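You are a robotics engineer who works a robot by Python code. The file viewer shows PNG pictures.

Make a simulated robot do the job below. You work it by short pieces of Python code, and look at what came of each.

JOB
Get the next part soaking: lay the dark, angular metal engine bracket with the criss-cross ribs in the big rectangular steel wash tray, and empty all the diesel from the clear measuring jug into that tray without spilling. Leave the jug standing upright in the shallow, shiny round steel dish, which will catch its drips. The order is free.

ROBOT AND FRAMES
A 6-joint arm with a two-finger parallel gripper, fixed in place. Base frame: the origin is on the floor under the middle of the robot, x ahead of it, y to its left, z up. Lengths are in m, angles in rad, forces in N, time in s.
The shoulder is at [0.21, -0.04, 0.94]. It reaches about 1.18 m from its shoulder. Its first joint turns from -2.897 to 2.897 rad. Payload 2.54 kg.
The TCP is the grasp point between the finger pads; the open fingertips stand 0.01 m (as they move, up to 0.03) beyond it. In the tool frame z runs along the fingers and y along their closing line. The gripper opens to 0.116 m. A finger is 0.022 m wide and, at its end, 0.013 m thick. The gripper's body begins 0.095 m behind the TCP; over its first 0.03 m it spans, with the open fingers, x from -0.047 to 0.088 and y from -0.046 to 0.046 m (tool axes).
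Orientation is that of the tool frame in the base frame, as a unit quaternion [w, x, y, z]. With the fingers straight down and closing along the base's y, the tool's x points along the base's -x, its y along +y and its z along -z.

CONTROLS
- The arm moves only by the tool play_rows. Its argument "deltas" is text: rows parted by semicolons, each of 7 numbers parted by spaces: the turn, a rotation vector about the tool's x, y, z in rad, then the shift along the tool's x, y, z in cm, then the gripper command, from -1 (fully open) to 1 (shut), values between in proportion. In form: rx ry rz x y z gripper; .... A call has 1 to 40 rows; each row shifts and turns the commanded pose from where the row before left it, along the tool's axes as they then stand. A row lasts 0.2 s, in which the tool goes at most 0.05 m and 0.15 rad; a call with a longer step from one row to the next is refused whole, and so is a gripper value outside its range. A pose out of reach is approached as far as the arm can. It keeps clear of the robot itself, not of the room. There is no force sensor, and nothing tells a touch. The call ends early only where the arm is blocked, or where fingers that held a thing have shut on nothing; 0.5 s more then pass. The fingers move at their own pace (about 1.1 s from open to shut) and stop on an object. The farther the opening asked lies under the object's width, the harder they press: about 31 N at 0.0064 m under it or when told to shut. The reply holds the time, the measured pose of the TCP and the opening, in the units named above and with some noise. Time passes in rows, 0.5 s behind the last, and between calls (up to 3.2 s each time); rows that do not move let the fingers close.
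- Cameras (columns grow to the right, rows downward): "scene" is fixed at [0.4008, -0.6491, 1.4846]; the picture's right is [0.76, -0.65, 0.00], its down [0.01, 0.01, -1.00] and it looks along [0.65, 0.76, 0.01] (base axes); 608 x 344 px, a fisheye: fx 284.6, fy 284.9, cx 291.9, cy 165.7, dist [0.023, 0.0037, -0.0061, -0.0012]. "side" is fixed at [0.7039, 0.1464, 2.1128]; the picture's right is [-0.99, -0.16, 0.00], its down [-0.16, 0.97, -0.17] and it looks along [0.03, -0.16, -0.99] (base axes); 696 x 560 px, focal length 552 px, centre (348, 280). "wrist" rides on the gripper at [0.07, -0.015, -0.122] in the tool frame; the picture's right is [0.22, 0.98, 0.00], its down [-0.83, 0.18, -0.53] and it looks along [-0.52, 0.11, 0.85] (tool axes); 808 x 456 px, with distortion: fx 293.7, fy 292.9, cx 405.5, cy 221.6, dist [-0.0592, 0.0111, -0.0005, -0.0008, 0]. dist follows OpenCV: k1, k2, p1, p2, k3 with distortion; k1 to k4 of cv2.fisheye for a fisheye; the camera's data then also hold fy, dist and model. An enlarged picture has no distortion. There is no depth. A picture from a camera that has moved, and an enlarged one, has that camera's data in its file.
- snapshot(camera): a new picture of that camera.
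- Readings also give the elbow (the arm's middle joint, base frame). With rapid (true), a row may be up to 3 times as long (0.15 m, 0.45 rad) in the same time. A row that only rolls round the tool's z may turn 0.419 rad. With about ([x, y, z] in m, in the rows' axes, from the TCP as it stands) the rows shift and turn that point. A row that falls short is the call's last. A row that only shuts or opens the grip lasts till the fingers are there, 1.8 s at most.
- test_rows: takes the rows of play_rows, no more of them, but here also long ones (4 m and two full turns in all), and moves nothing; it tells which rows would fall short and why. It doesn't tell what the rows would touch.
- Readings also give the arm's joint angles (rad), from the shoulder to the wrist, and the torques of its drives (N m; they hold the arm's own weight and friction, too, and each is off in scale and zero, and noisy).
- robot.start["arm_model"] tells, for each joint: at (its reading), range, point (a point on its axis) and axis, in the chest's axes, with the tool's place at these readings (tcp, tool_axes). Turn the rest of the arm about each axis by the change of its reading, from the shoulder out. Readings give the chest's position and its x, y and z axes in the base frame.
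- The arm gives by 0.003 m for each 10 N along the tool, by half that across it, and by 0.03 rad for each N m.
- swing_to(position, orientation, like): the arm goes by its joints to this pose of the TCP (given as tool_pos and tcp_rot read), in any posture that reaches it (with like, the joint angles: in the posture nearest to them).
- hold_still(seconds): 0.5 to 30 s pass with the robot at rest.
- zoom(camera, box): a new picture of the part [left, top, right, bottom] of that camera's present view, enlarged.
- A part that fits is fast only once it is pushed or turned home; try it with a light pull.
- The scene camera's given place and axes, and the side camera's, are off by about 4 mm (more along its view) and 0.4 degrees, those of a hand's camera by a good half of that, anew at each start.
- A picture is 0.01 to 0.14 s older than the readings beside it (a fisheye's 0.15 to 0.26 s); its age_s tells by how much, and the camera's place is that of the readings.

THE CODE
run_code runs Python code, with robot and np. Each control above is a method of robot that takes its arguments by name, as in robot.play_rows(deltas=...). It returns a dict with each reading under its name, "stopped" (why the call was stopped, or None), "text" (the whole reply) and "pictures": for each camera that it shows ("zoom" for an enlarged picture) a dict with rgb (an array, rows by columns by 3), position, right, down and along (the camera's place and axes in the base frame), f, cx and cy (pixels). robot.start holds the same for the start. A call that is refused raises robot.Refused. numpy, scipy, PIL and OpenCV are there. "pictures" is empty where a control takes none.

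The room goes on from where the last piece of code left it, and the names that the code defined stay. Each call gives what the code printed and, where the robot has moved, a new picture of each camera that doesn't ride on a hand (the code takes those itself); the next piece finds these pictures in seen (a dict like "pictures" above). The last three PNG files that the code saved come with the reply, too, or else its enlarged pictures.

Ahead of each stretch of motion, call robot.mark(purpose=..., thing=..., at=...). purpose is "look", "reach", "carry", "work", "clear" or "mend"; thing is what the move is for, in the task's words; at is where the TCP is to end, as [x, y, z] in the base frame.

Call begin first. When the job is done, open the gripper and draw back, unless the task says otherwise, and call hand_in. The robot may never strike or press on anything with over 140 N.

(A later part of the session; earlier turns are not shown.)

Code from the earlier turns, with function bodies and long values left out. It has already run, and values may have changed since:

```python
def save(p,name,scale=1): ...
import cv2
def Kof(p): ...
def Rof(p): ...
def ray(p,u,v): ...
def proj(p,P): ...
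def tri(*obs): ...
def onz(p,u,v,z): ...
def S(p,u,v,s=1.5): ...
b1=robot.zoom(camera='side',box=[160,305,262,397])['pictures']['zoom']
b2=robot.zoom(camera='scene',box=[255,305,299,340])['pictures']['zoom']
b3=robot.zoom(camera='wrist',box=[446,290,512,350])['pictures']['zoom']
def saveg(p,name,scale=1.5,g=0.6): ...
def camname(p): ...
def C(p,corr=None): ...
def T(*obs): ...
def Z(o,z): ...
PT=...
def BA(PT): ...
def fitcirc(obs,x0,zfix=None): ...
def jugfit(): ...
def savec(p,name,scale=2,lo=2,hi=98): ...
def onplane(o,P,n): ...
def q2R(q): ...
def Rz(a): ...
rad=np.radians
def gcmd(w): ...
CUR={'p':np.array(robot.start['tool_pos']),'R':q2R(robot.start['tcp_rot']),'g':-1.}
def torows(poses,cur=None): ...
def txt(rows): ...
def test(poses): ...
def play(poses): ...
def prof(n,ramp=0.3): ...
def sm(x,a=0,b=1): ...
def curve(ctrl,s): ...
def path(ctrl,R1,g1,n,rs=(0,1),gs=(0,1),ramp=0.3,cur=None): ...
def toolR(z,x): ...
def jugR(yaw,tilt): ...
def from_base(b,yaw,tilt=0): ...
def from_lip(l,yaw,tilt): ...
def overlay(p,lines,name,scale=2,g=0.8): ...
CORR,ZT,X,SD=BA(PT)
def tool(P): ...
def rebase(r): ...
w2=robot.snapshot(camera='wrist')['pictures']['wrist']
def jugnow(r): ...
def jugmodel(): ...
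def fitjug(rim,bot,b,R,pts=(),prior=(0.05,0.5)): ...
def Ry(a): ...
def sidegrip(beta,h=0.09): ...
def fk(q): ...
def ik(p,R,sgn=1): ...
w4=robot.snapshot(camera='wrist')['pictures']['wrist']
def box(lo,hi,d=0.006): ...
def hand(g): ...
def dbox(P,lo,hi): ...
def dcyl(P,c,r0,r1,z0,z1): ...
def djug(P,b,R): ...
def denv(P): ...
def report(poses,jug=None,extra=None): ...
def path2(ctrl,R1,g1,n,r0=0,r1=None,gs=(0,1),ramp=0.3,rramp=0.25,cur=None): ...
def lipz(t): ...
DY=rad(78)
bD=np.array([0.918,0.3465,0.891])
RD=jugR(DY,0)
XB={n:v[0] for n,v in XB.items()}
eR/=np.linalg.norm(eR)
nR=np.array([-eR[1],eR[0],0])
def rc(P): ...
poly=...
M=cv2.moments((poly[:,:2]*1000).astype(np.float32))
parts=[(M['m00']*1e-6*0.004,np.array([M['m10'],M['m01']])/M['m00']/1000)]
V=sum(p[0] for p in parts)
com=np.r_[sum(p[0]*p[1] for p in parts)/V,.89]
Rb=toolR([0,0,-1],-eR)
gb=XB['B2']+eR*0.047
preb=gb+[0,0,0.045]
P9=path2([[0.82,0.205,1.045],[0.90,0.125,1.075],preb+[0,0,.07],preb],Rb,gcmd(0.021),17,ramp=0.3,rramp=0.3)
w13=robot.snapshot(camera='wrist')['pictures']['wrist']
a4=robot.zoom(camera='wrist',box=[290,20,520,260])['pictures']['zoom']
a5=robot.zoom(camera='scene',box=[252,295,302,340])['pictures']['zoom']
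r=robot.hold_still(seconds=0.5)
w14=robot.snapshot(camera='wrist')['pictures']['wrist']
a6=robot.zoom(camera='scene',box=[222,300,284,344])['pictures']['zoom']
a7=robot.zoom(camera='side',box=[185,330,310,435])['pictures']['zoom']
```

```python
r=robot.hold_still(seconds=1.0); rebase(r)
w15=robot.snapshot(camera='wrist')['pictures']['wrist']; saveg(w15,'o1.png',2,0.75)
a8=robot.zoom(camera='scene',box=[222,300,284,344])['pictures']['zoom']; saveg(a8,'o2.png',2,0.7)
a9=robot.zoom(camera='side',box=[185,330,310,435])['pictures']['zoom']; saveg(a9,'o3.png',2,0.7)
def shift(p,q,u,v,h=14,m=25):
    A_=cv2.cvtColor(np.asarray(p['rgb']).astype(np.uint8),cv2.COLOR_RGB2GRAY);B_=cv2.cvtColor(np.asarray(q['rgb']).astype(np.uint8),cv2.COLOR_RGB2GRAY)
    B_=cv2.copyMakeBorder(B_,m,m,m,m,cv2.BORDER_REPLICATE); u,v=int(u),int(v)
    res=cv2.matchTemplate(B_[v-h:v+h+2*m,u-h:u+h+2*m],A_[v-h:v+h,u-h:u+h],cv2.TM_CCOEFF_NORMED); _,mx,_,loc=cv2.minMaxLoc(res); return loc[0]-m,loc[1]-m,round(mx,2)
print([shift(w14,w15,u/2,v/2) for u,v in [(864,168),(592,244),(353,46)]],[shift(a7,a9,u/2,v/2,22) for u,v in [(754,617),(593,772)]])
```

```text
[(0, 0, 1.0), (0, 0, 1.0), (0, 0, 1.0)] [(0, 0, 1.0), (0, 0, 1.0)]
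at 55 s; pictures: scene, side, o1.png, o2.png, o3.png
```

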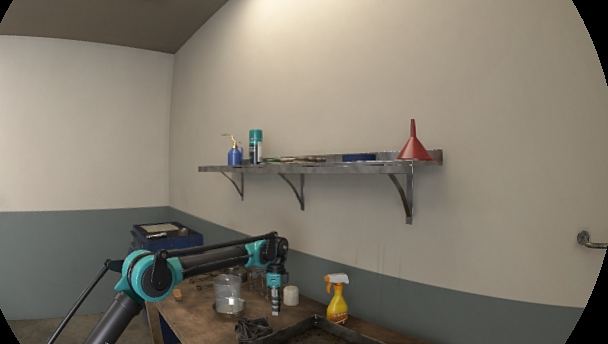

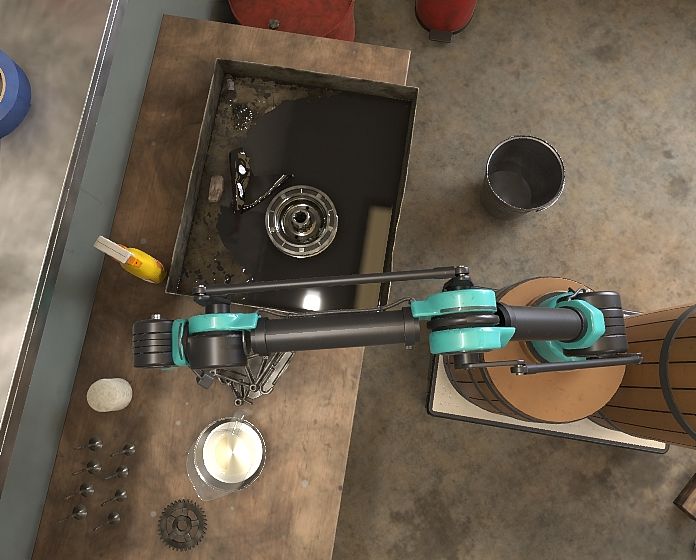

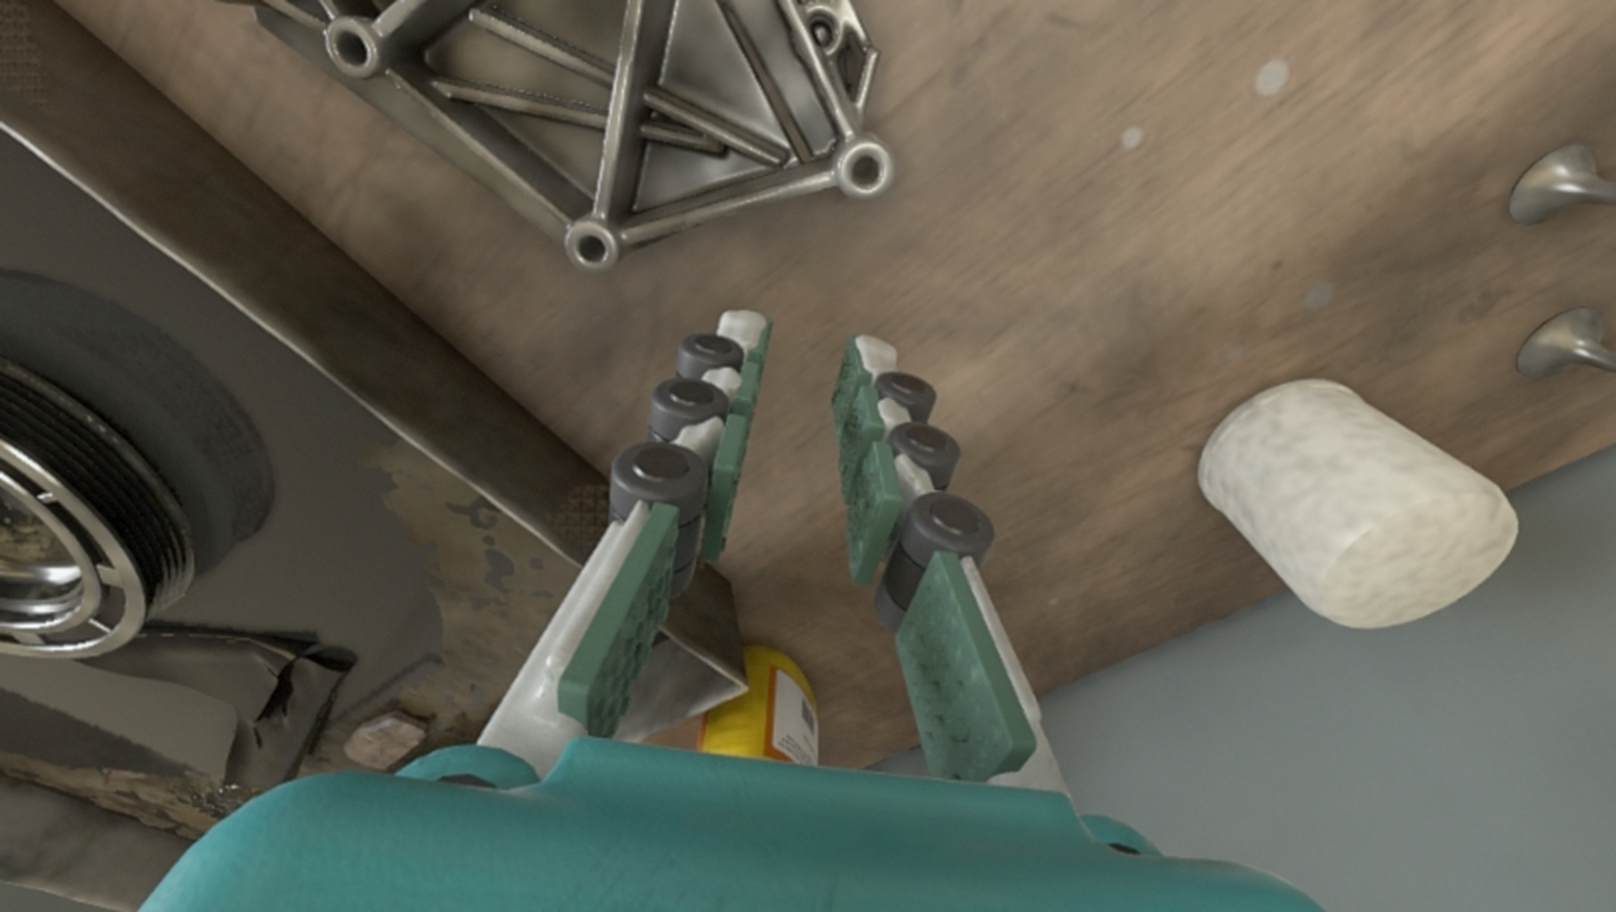

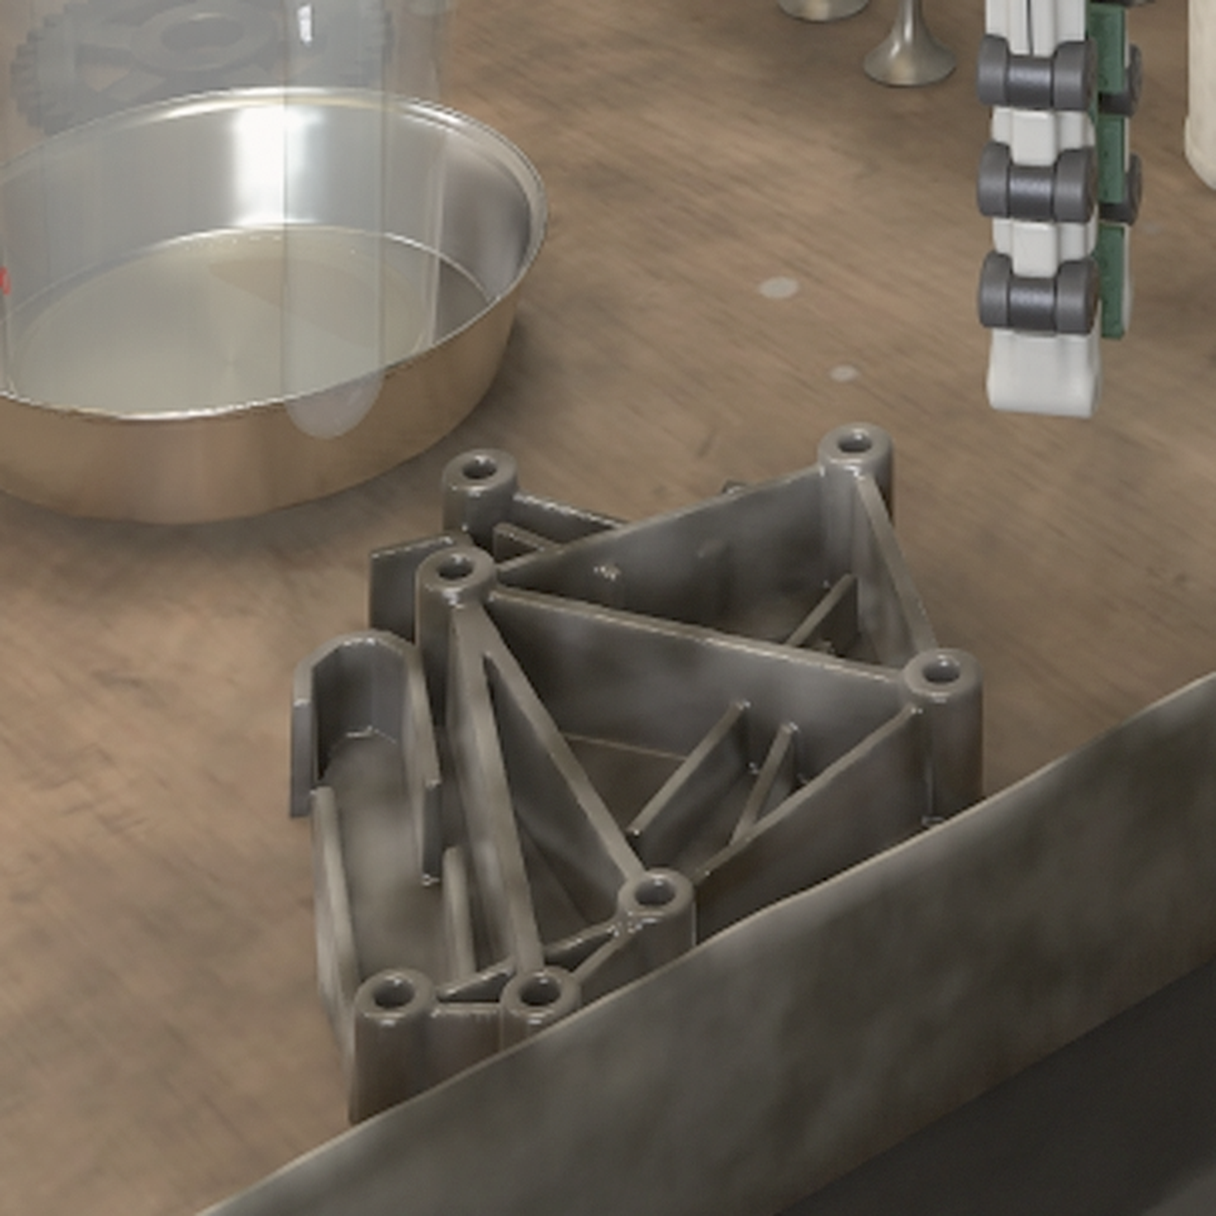

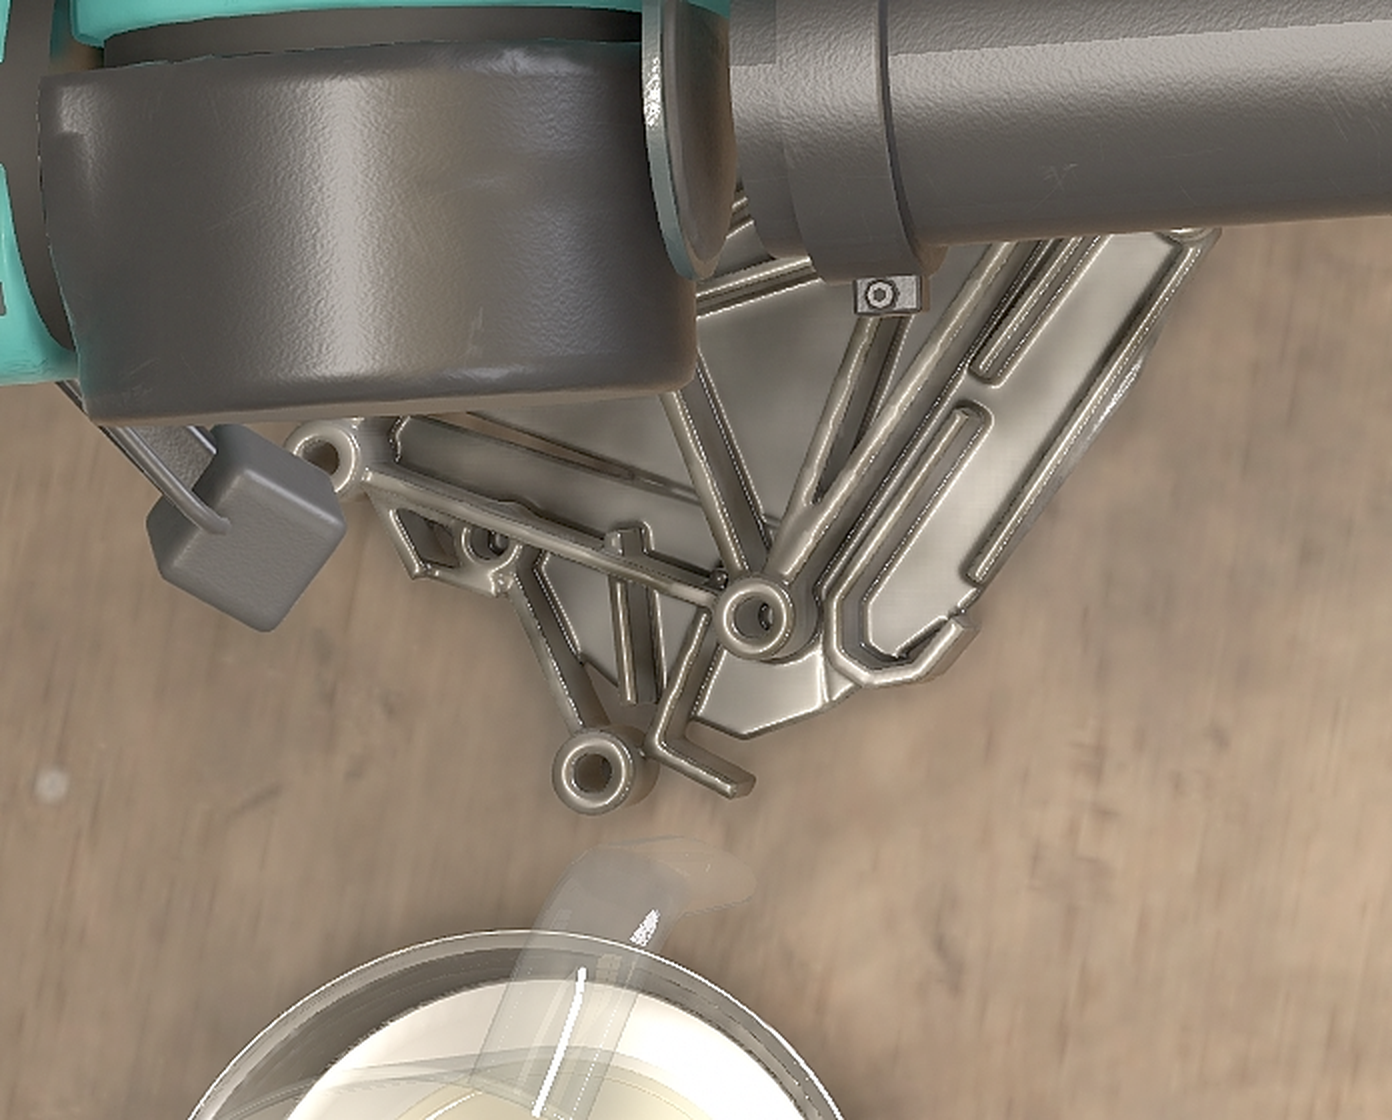

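```python
N={'B1':T(S(a9,593,772,2),S(a8,479,468,2)),'B2':T(S(a9,754,617,2),S(a8,456,568,2)),'B3':T(S(w15,864,168,2),S(a8,855,442,2),S(a9,321,455,2)),'B4':T(S(w15,592,244,2),S(a8,940,670,2)),'B5':T(S(w15,353,46,2),S(a8,655,891,2))}
print(N)
def rigid2(A_,B_):
    A_=np.array(A_);B_=np.array(B_);a=A_-A_.mean(0);b=B_-B_.mean(0); t=np.arctan2((a[:,0]*b[:,1]-a[:,1]*b[:,0]).sum(),(a[:,:2]*b[:,:2]).sum()); R=Rz(t); o=B_.mean(0)-R@A_.mean(0)
    print('yaw',np.degrees(t),'res',np.abs(A_@R.T+o-B_).max()); return R,o
BL={n:rc(XB[n])-[0,0,ZT] for n in XB}   # bracket frame: origin under B2, x along the rib
polyL=np.array([rc(p)-[0,0,ZT] for p in poly]); Lend=rc(Z(S(b1,745,1008,2),.903))-[0,0,ZT]
BP=[]
for i in range(len(polyL)): BP+=list(np.linspace(polyL[i],polyL[i-1],8)*[1,1,0])
for p in list(BL.values()): BP+=[[p[0]+.009*np.cos(a),p[1]+.009*np.sin(a),z] for a in np.arange(12)*np.pi/6 for z in (0,p[2]/2,p[2])]
BP=np.array(BP+[Lend,Lend*[1,1,0]])
RB,oB=rigid2([BL[n] for n in N],[N[n][0] for n in N]); print(oB)
e2,n2=RB[:,0],RB[:,1]; LEAN=rad(13)
Rb=toolR(-e2*np.sin(LEAN)-np.array([0,0,np.cos(LEAN)]),-e2)
tip=oB+RB@[0.046,0,0.0115]; gb=tip-Rb[:,2]*0.030; preb=gb-Rb[:,2]*0.04; print(tip,gb,preb)
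P10=path2([preb+[0.035,0,0.022],preb-Rb[:,2]*0.018,preb],Rb,CUR['g'],8,ramp=0.45,rramp=0.45,r1=7)
test(P10+[(gb,Rb,CUR['g'])]); report(P10+[(gb,Rb,CUR['g'])],(bD,RD))
W=oB+BP@RB.T; print('bracket to jug',djug(W,bD,RD),denv(W),W.min(0),W.max(0))
```

```text
{'B1': (array([0.9251, 0.2415, 0.9084]), [0.0001, 0.0001]), 'B2': (array([0.8985, 0.2063, 0.9122]), [0.0001, 0.0001]), 'B3': (array([0.9908, 0.1895, 0.9115]), [0.0007, 0.0006, 0.0007]), 'B4': (array([0.9583, 0.1135, 0.909 ]), [0.0005, 0.0005]), 'B5': (array([0.881 , 0.1004, 0.9039]), [0.0006, 0.0006])}
yaw -57.439014495375716 res 0.0005877024478956883
[0.8989 0.2061 0.8777]
[0.9236 0.1674 0.8892] [0.9273 0.1617 0.9185] [0.9321 0.1541 0.9574]
9 rows, max step cm 4.0 rad 0.067 every row is in reach
[1.0171 0.147  0.9681] q [-0.23  0.85  1.62  0.    1.57  1.11] {'table': 0.06, 'tray': 0.077, 'pulley': 0.236, 'dish': 0.133} [0.083 0.073]
[1.0093 0.148  0.9697] q [-0.22  0.83  1.63  0.03  1.58  1.12] {'table': 0.061, 'tray': 0.079, 'pulley': 0.234, 'dish': 0.128} [0.085 0.074]
[0.993  0.1498 0.9725] q [-0.21  0.8   1.65  0.08  1.6   1.14] {'table': 0.063, 'tray': 0.082, 'pulley': 0.229, 'dish': 0.118} [0.089 0.076]
[0.972  0.1513 0.9742] q [-0.21  0.76  1.69  0.13  1.62  1.17] {'table': 0.065, 'tray': 0.085, 'pulley': 0.222, 'dish': 0.108} [0.093 0.079]
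[0.951  0.1521 0.9726] q [-0.2   0.71  1.73  0.18  1.64  1.19] {'table': 0.063, 'tray': 0.086, 'pulley': 0.213, 'dish': 0.101} [0.097 0.079]
[0.9361 0.1528 0.9656] q [-0.19  0.68  1.77  0.21  1.65  1.2 ] {'table': 0.055, 'tray': 0.086, 'pulley': 0.205, 'dish': 0.095} [0.096 0.075]
[0.9323 0.1538 0.9587] q [-0.19  0.68  1.79  0.21  1.65  1.21] {'table': 0.049, 'tray': 0.085, 'pulley': 0.202, 'dish': 0.092} [0.091 0.069]
[0.9321 0.1541 0.9574] q [-0.19  0.68  1.79  0.21  1.65  1.21] {'table': 0.047, 'tray': 0.085, 'pulley': 0.202, 'dish': 0.092} [0.091 0.068]
[0.9273 0.1617 0.9185] q [-0.21  0.7   1.88  0.21  1.65  1.22] {'table': 0.008, 'tray': 0.079, 'pulley': 0.195, 'dish': 0.083} [0.069 0.034]
bracket to jug (np.float64(0.04482256435166797), np.float64(0.012266894305068176)) {'table': np.float64(-0.0008394269154764489), 'tray': np.float64(0.032363890469826136), 'pulley': np.float64(0.1585868668915472), 'dish': np.float64(0.02353356631515606)} [0.8212 0.0724 0.8777] [0.9996 0.2508 0.9123]
at 55 s; pictures: scene, side
```

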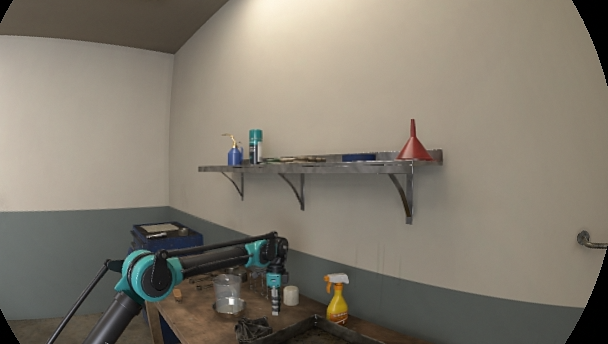

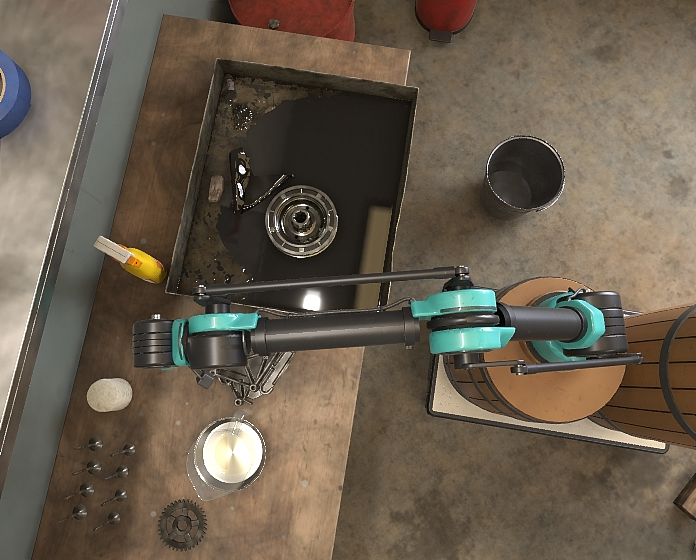

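```python
robot.mark(purpose='reach',thing='engine bracket',at=[float(v) for v in gb])
r=play(P10)
w16=robot.snapshot(camera='wrist')['pictures']['wrist']; saveg(w16,'o1.png',2,0.75)
a10=robot.zoom(camera='wrist',box=[290,20,520,260])['pictures']['zoom']
def feet(P,R,w=0.021):
    return [P+np.array([[x,s*y,.03] for x,y in [(-.011,w/2),(.011,w/2),(.011,w/2+.013),(-.011,w/2+.013),(-.011,w/2)]])@R.T for s in (1,-1)]
overlay(a10,feet(gb,Rb)+[[oB+RB@BL[n]] for n in BL],'o2.png',2,0.7)
a11=robot.zoom(camera='scene',box=[222,285,284,344])['pictures']['zoom']; saveg(a11,'o3.png',2,0.7)
```

```text
clock: 56.9
tool_pos: [0.932, 0.1522, 0.9571]
tcp_rot: [-0.097, 0.477, 0.872, 0.054]
finger_gap: 0.0207
joint angles: [-0.192, 0.681, 0.0, 1.798, 0.209, 1.651, 1.203]
joint torques: [-1.23, -34.91, 0.3, -14.99, 0.32, 0.28, -0.03]
elbow: [0.4855, 0.0149, 1.2867]
joints allow a turn about the tool's z of: [1.745, -4.189]
chest position: [0.2107, -0.0001, 0.9388]
chest axes: [[1.0, 0.0, -0.0011], [0.0, 1.0, -0.0002], [0.0011, 0.0002, 1.0]]
stopped None pos err [-0.0001 -0.0019 -0.0003] rot err [-0.0029 -0.0038  0.0012]
at 57 s; pictures: scene, side, o1.png, o2.png, o3.png
```

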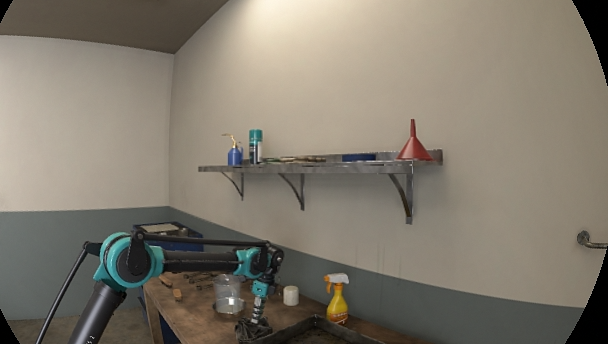

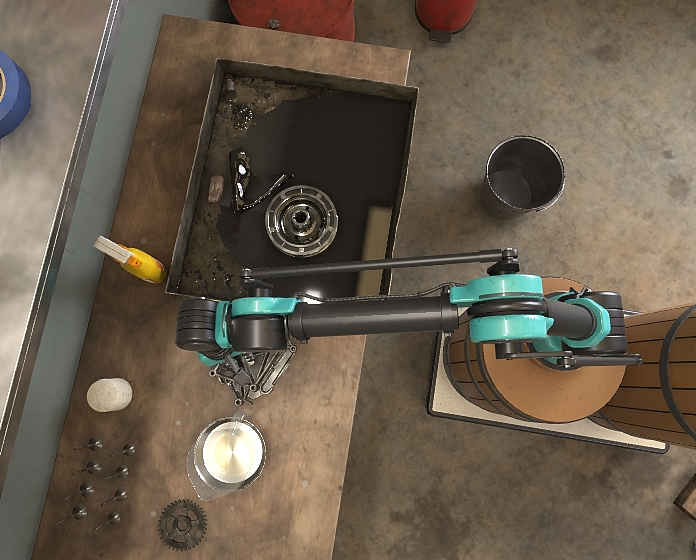

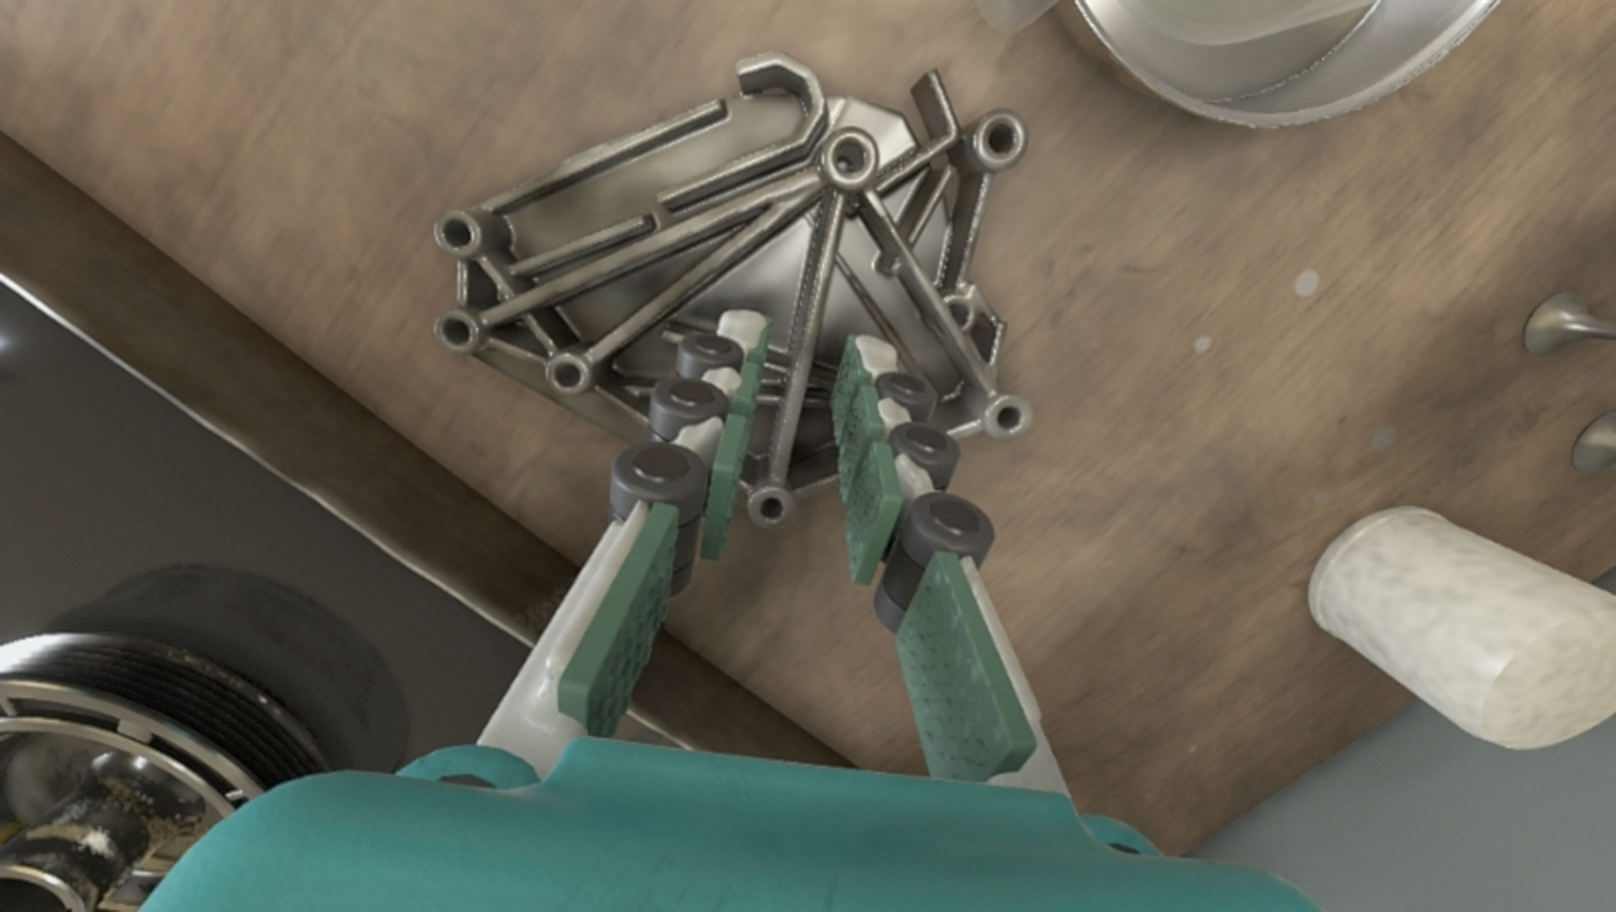

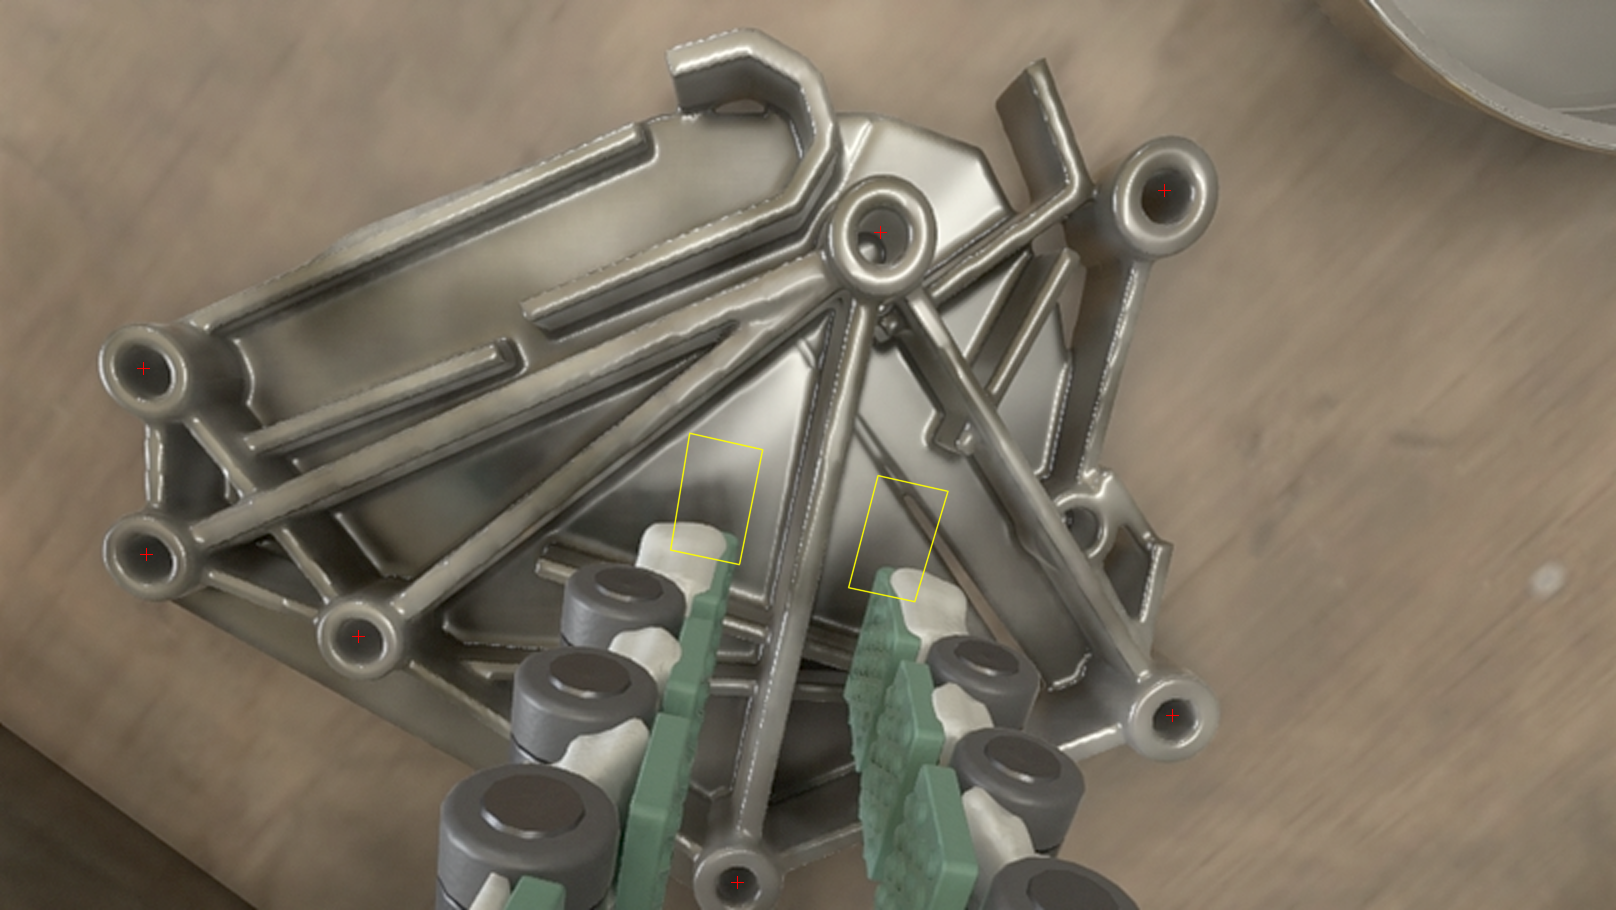

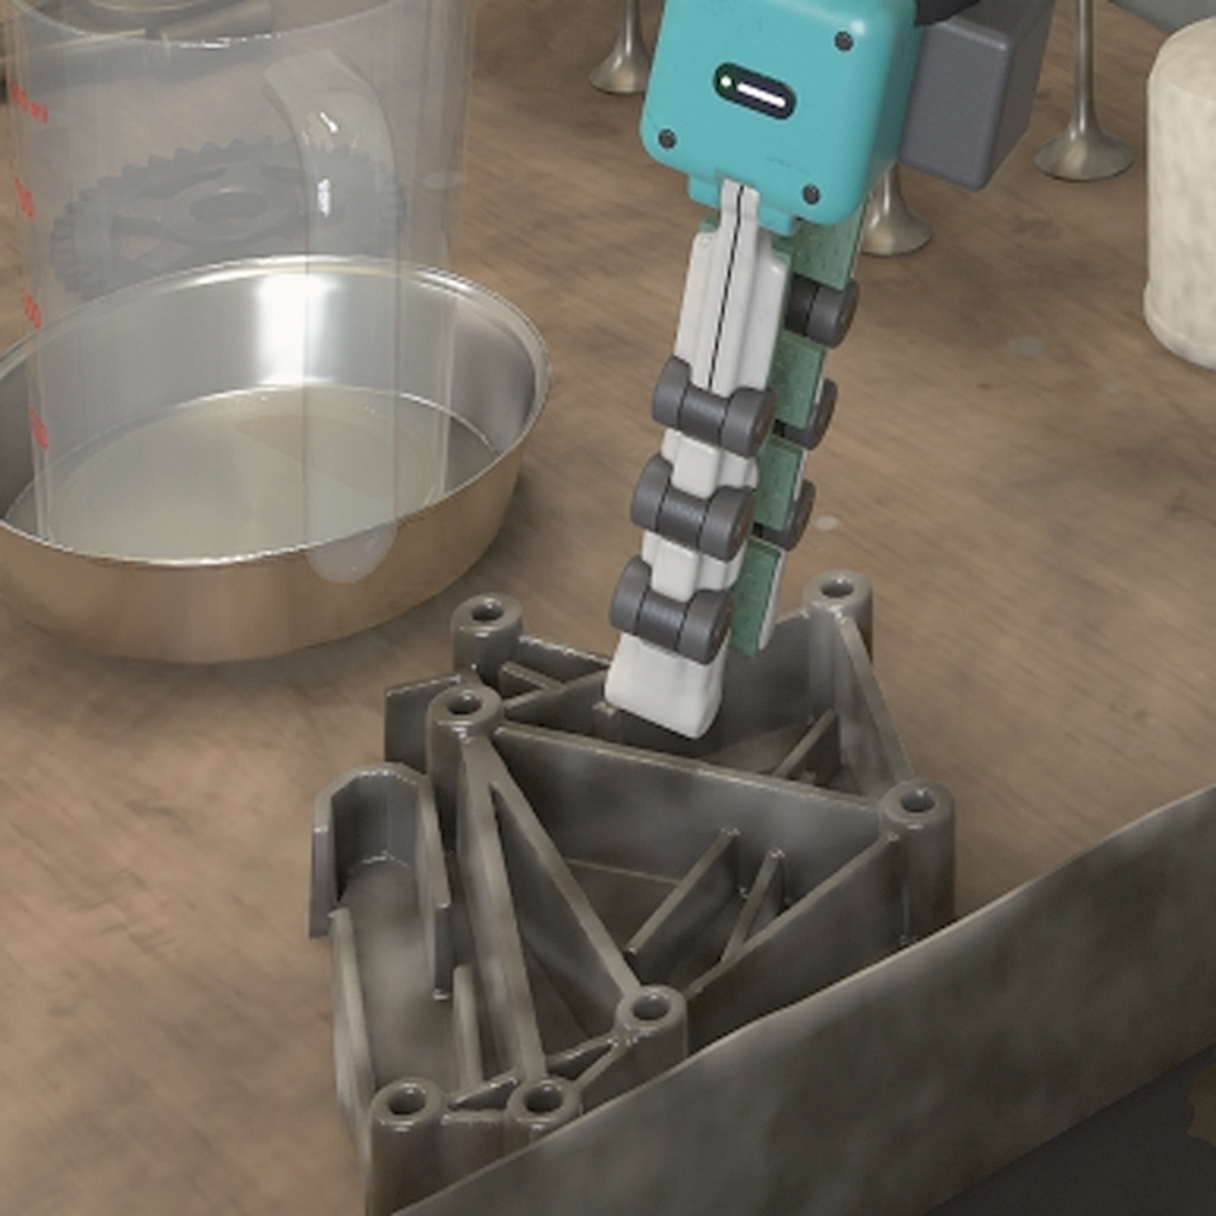

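```python
gb=gb+e2*0.001+n2*0.0005+[0,0,0.002]
robot.mark(purpose='reach',thing='engine bracket',at=[float(v) for v in gb])
r=play(path([gb],Rb,CUR['g'],7,ramp=0.45))
if abs(r['tool_pos'][2]-gb[2])<0.0035 and r['stopped'] is None and r['joint torques'][3]<-11:
    r=play([(gb,Rb,gcmd(0.013)),(gb,Rb,1.)])
w17=robot.snapshot(camera='wrist')['pictures']['wrist']; saveg(w17,'o1.png',2,0.75)
a12=robot.zoom(camera='scene',box=[222,285,284,344])['pictures']['zoom']; saveg(a12,'o3.png',2,0.7)
```

```text
clock: 58.8
tool_pos: [0.9309, 0.1611, 0.9191]
tcp_rot: [-0.097, 0.477, 0.872, 0.054]
finger_gap: 0.0207
joint angles: [-0.204, 0.703, 0.0, 1.88, 0.209, 1.649, 1.213]
joint torques: [-1.28, -36.11, 0.22, -14.33, 0.38, 0.16, 0.04]
elbow: [0.4897, 0.0177, 1.2789]
joints allow a turn about the tool's z of: [1.745, -4.189]
chest position: [0.2107, -0.0001, 0.9388]
chest axes: [[1.0, 0.0, -0.0011], [0.0, 1.0, -0.0002], [0.0011, 0.0002, 1.0]]
stopped None pos err [ 0.0027  0.     -0.0014] rot err [-0.0029 -0.0038  0.0012]
clock: 59.7
tool_pos: [0.9306, 0.1607, 0.9196]
tcp_rot: [-0.098, 0.477, 0.871, 0.056]
finger_gap: 0.0057
joint angles: [-0.202, 0.7, 0.0, 1.881, 0.215, 1.646, 1.211]
joint torques: [-1.18, -35.76, 0.33, -14.64, 0.34, 0.14, -0.07]
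elbow: [0.4941, 0.0172, 1.2816]
joints allow a turn about the tool's z of: [1.745, -4.189]
chest position: [0.2107, -0.0001, 0.9388]
chest axes: [[1.0, 0.0, -0.0011], [0.0, 1.0, -0.0003], [0.0011, 0.0003, 1.0]]
stopped None pos err [ 0.0024 -0.0004 -0.0009] rot err [ 0.0017 -0.0037 -0.    ]
at 60 s; pictures: scene, side, o1.png, o3.png
```

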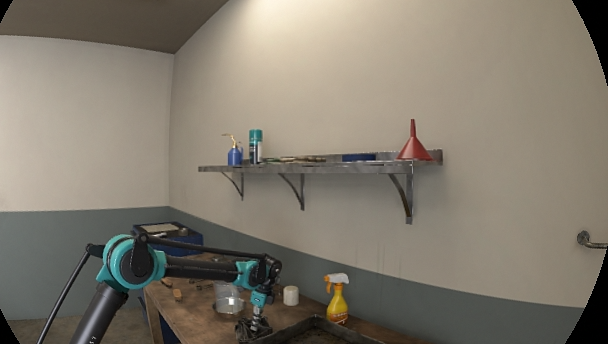

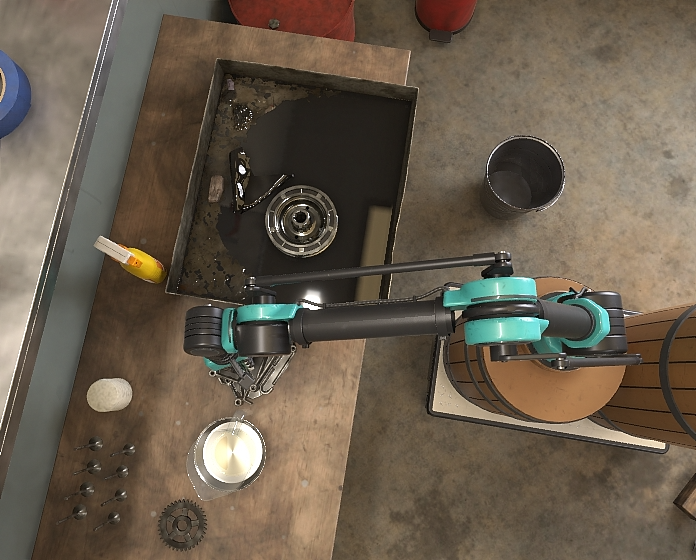

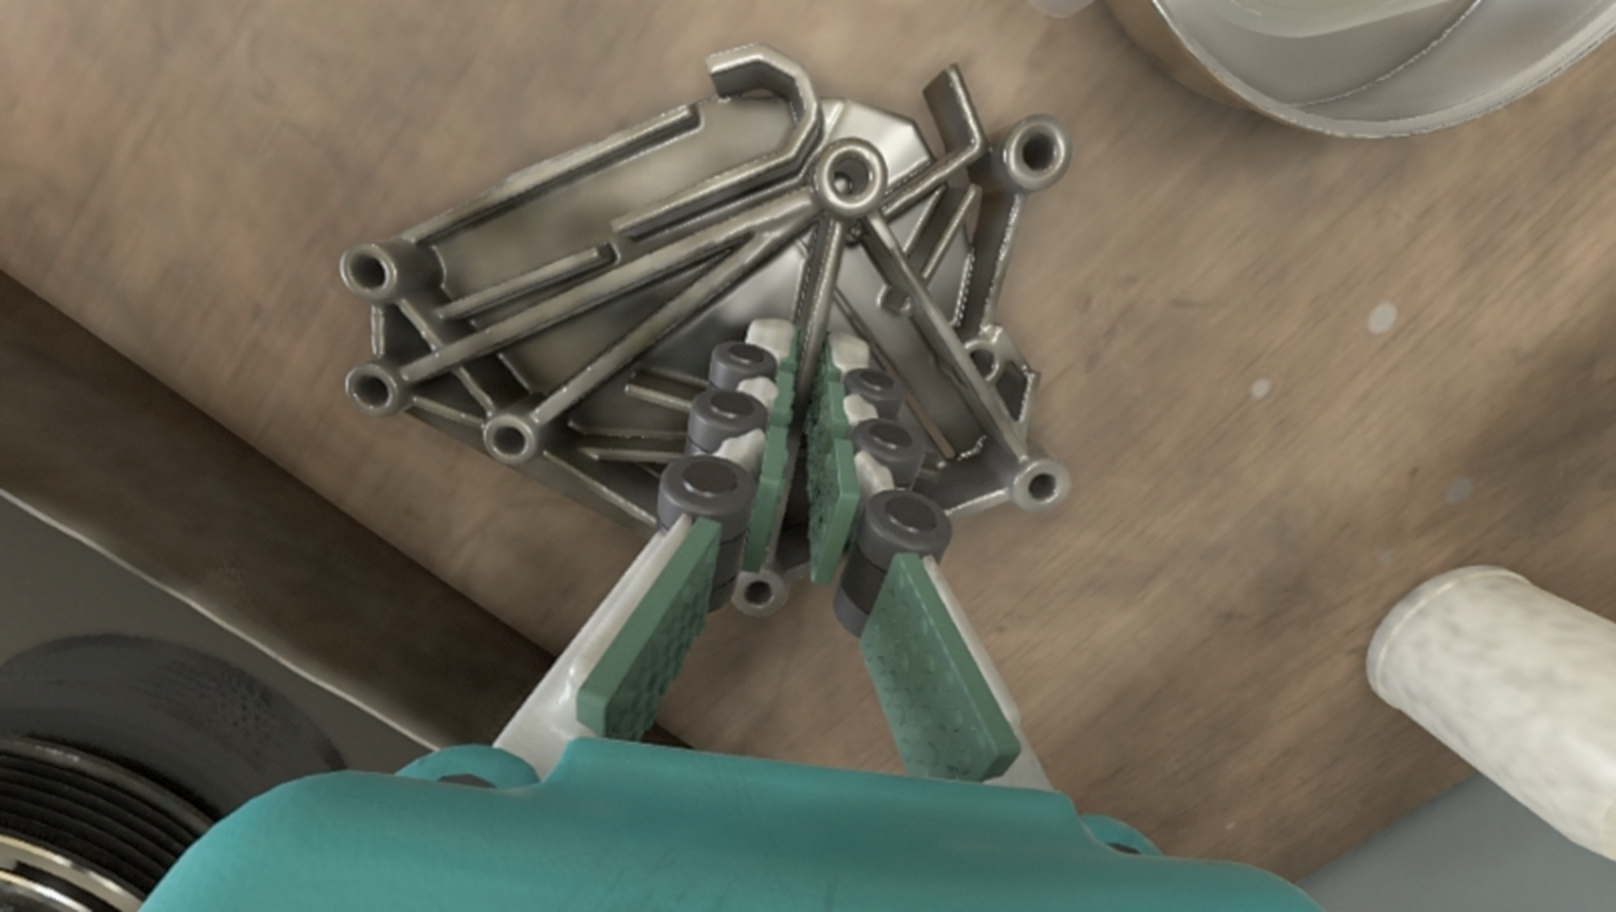

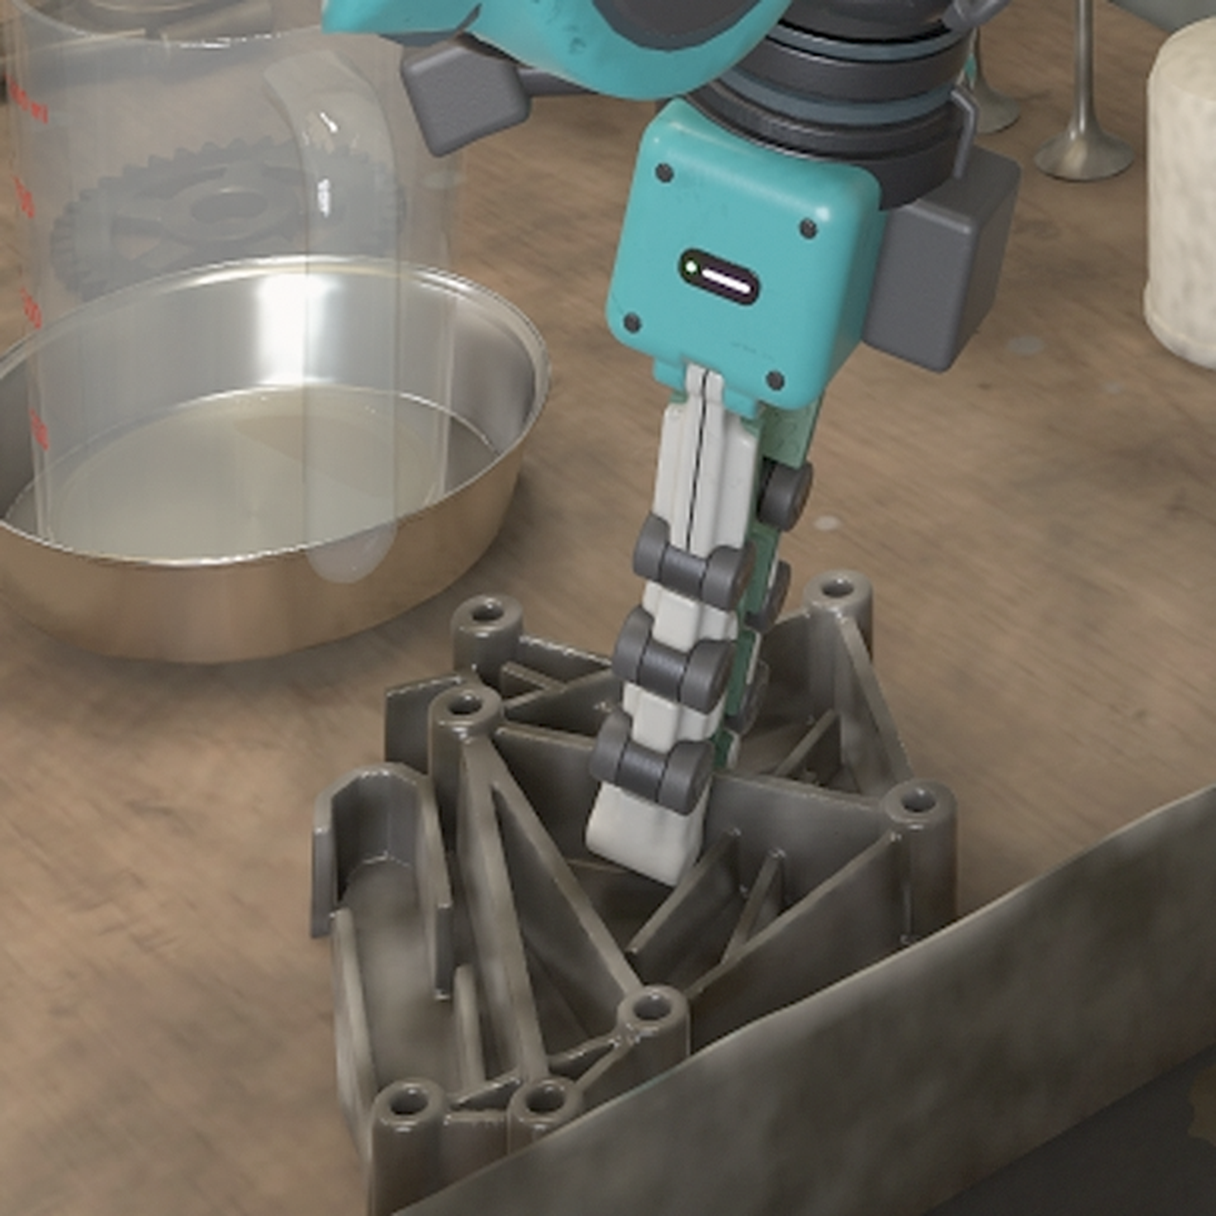

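```python
rebase(r); rB=r
R_bt=RB.T@CUR['R']; p_bt=RB.T@(CUR['p']-np.r_[oB[:2],ZT]-n2*0.0004); BPt=(BP-p_bt)@R_bt
up=CUR['p']+[0.012,-0.010,0.03]
P11=path([up],CUR['R'],1.,5,ramp=0.5); report(P11,(bD,RD),BPt)
robot.mark(purpose='carry',thing='engine bracket',at=[float(v) for v in up])
r=play(P11)
w18=robot.snapshot(camera='wrist')['pictures']['wrist']; saveg(w18,'o1.png',2,0.75)
a13=robot.zoom(camera='scene',box=[222,285,284,344])['pictures']['zoom']; saveg(a13,'o3.png',2,0.7)
BPX={'B1':(1037,153),'B2':(850,178),'B3':(1042,486),'B4':(758,592),'B5':(511,438),'B6':(368,270),'B7':(373,389)}
print({n:shift(w17,w18,u/2,v/2) for n,(u,v) in BPX.items()})
```

```text
[0.9312 0.1602 0.9211] q [-0.2   0.7   1.87  0.21  1.65  1.21] {'table': 0.001, 'tray': 0.032, 'pulley': 0.158, 'dish': 0.023} [0.045 0.012]
[0.9343 0.1576 0.9288] q [-0.2   0.7   1.85  0.21  1.65  1.21] {'table': 0.009, 'tray': 0.03, 'pulley': 0.156, 'dish': 0.024} [0.047 0.011]
[0.9389 0.1538 0.9404] q [-0.19  0.7   1.82  0.21  1.65  1.2 ] {'table': 0.021, 'tray': 0.026, 'pulley': 0.152, 'dish': 0.03} [0.051 0.013]
[0.942  0.1512 0.9481] q [-0.19  0.71  1.8   0.21  1.65  1.2 ] {'table': 0.029, 'tray': 0.023, 'pulley': 0.149, 'dish': 0.031} [0.053 0.015]
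[0.9426 0.1507 0.9496] q [-0.19  0.71  1.8   0.21  1.65  1.2 ] {'table': 0.03, 'tray': 0.023, 'pulley': 0.149, 'dish': 0.032} [0.054 0.015]
clock: 61.2
tool_pos: [0.9414, 0.1517, 0.9485]
tcp_rot: [-0.097, 0.477, 0.872, 0.054]
finger_gap: 0.0057
joint angles: [-0.188, 0.703, 0.0, 1.801, 0.209, 1.649, 1.197]
joint torques: [-0.85, -38.05, 0.44, -16.6, 0.53, 0.47, 0.01]
elbow: [0.4906, 0.0159, 1.2798]
joints allow a turn about the tool's z of: [1.745, -4.189]
chest position: [0.2109, -0.0001, 0.9387]
chest axes: [[1.0, 0.0, -0.0013], [0.0, 1.0, -0.0003], [0.0013, 0.0003, 1.0]]
stopped None pos err [-0.0012  0.001  -0.0011] rot err [-0.0046 -0.      0.0012]
{'B1': (1, 0, 0.96), 'B2': (-1, 0, 0.95), 'B3': (0, 3, 0.96), 'B4': (-1, 0, 0.81), 'B5': (2, -3, 0.94), 'B6': (6, -2, 0.89), 'B7': (5, -4, 0.89)}
at 61 s; pictures: scene, side, o1.png, o3.png
```

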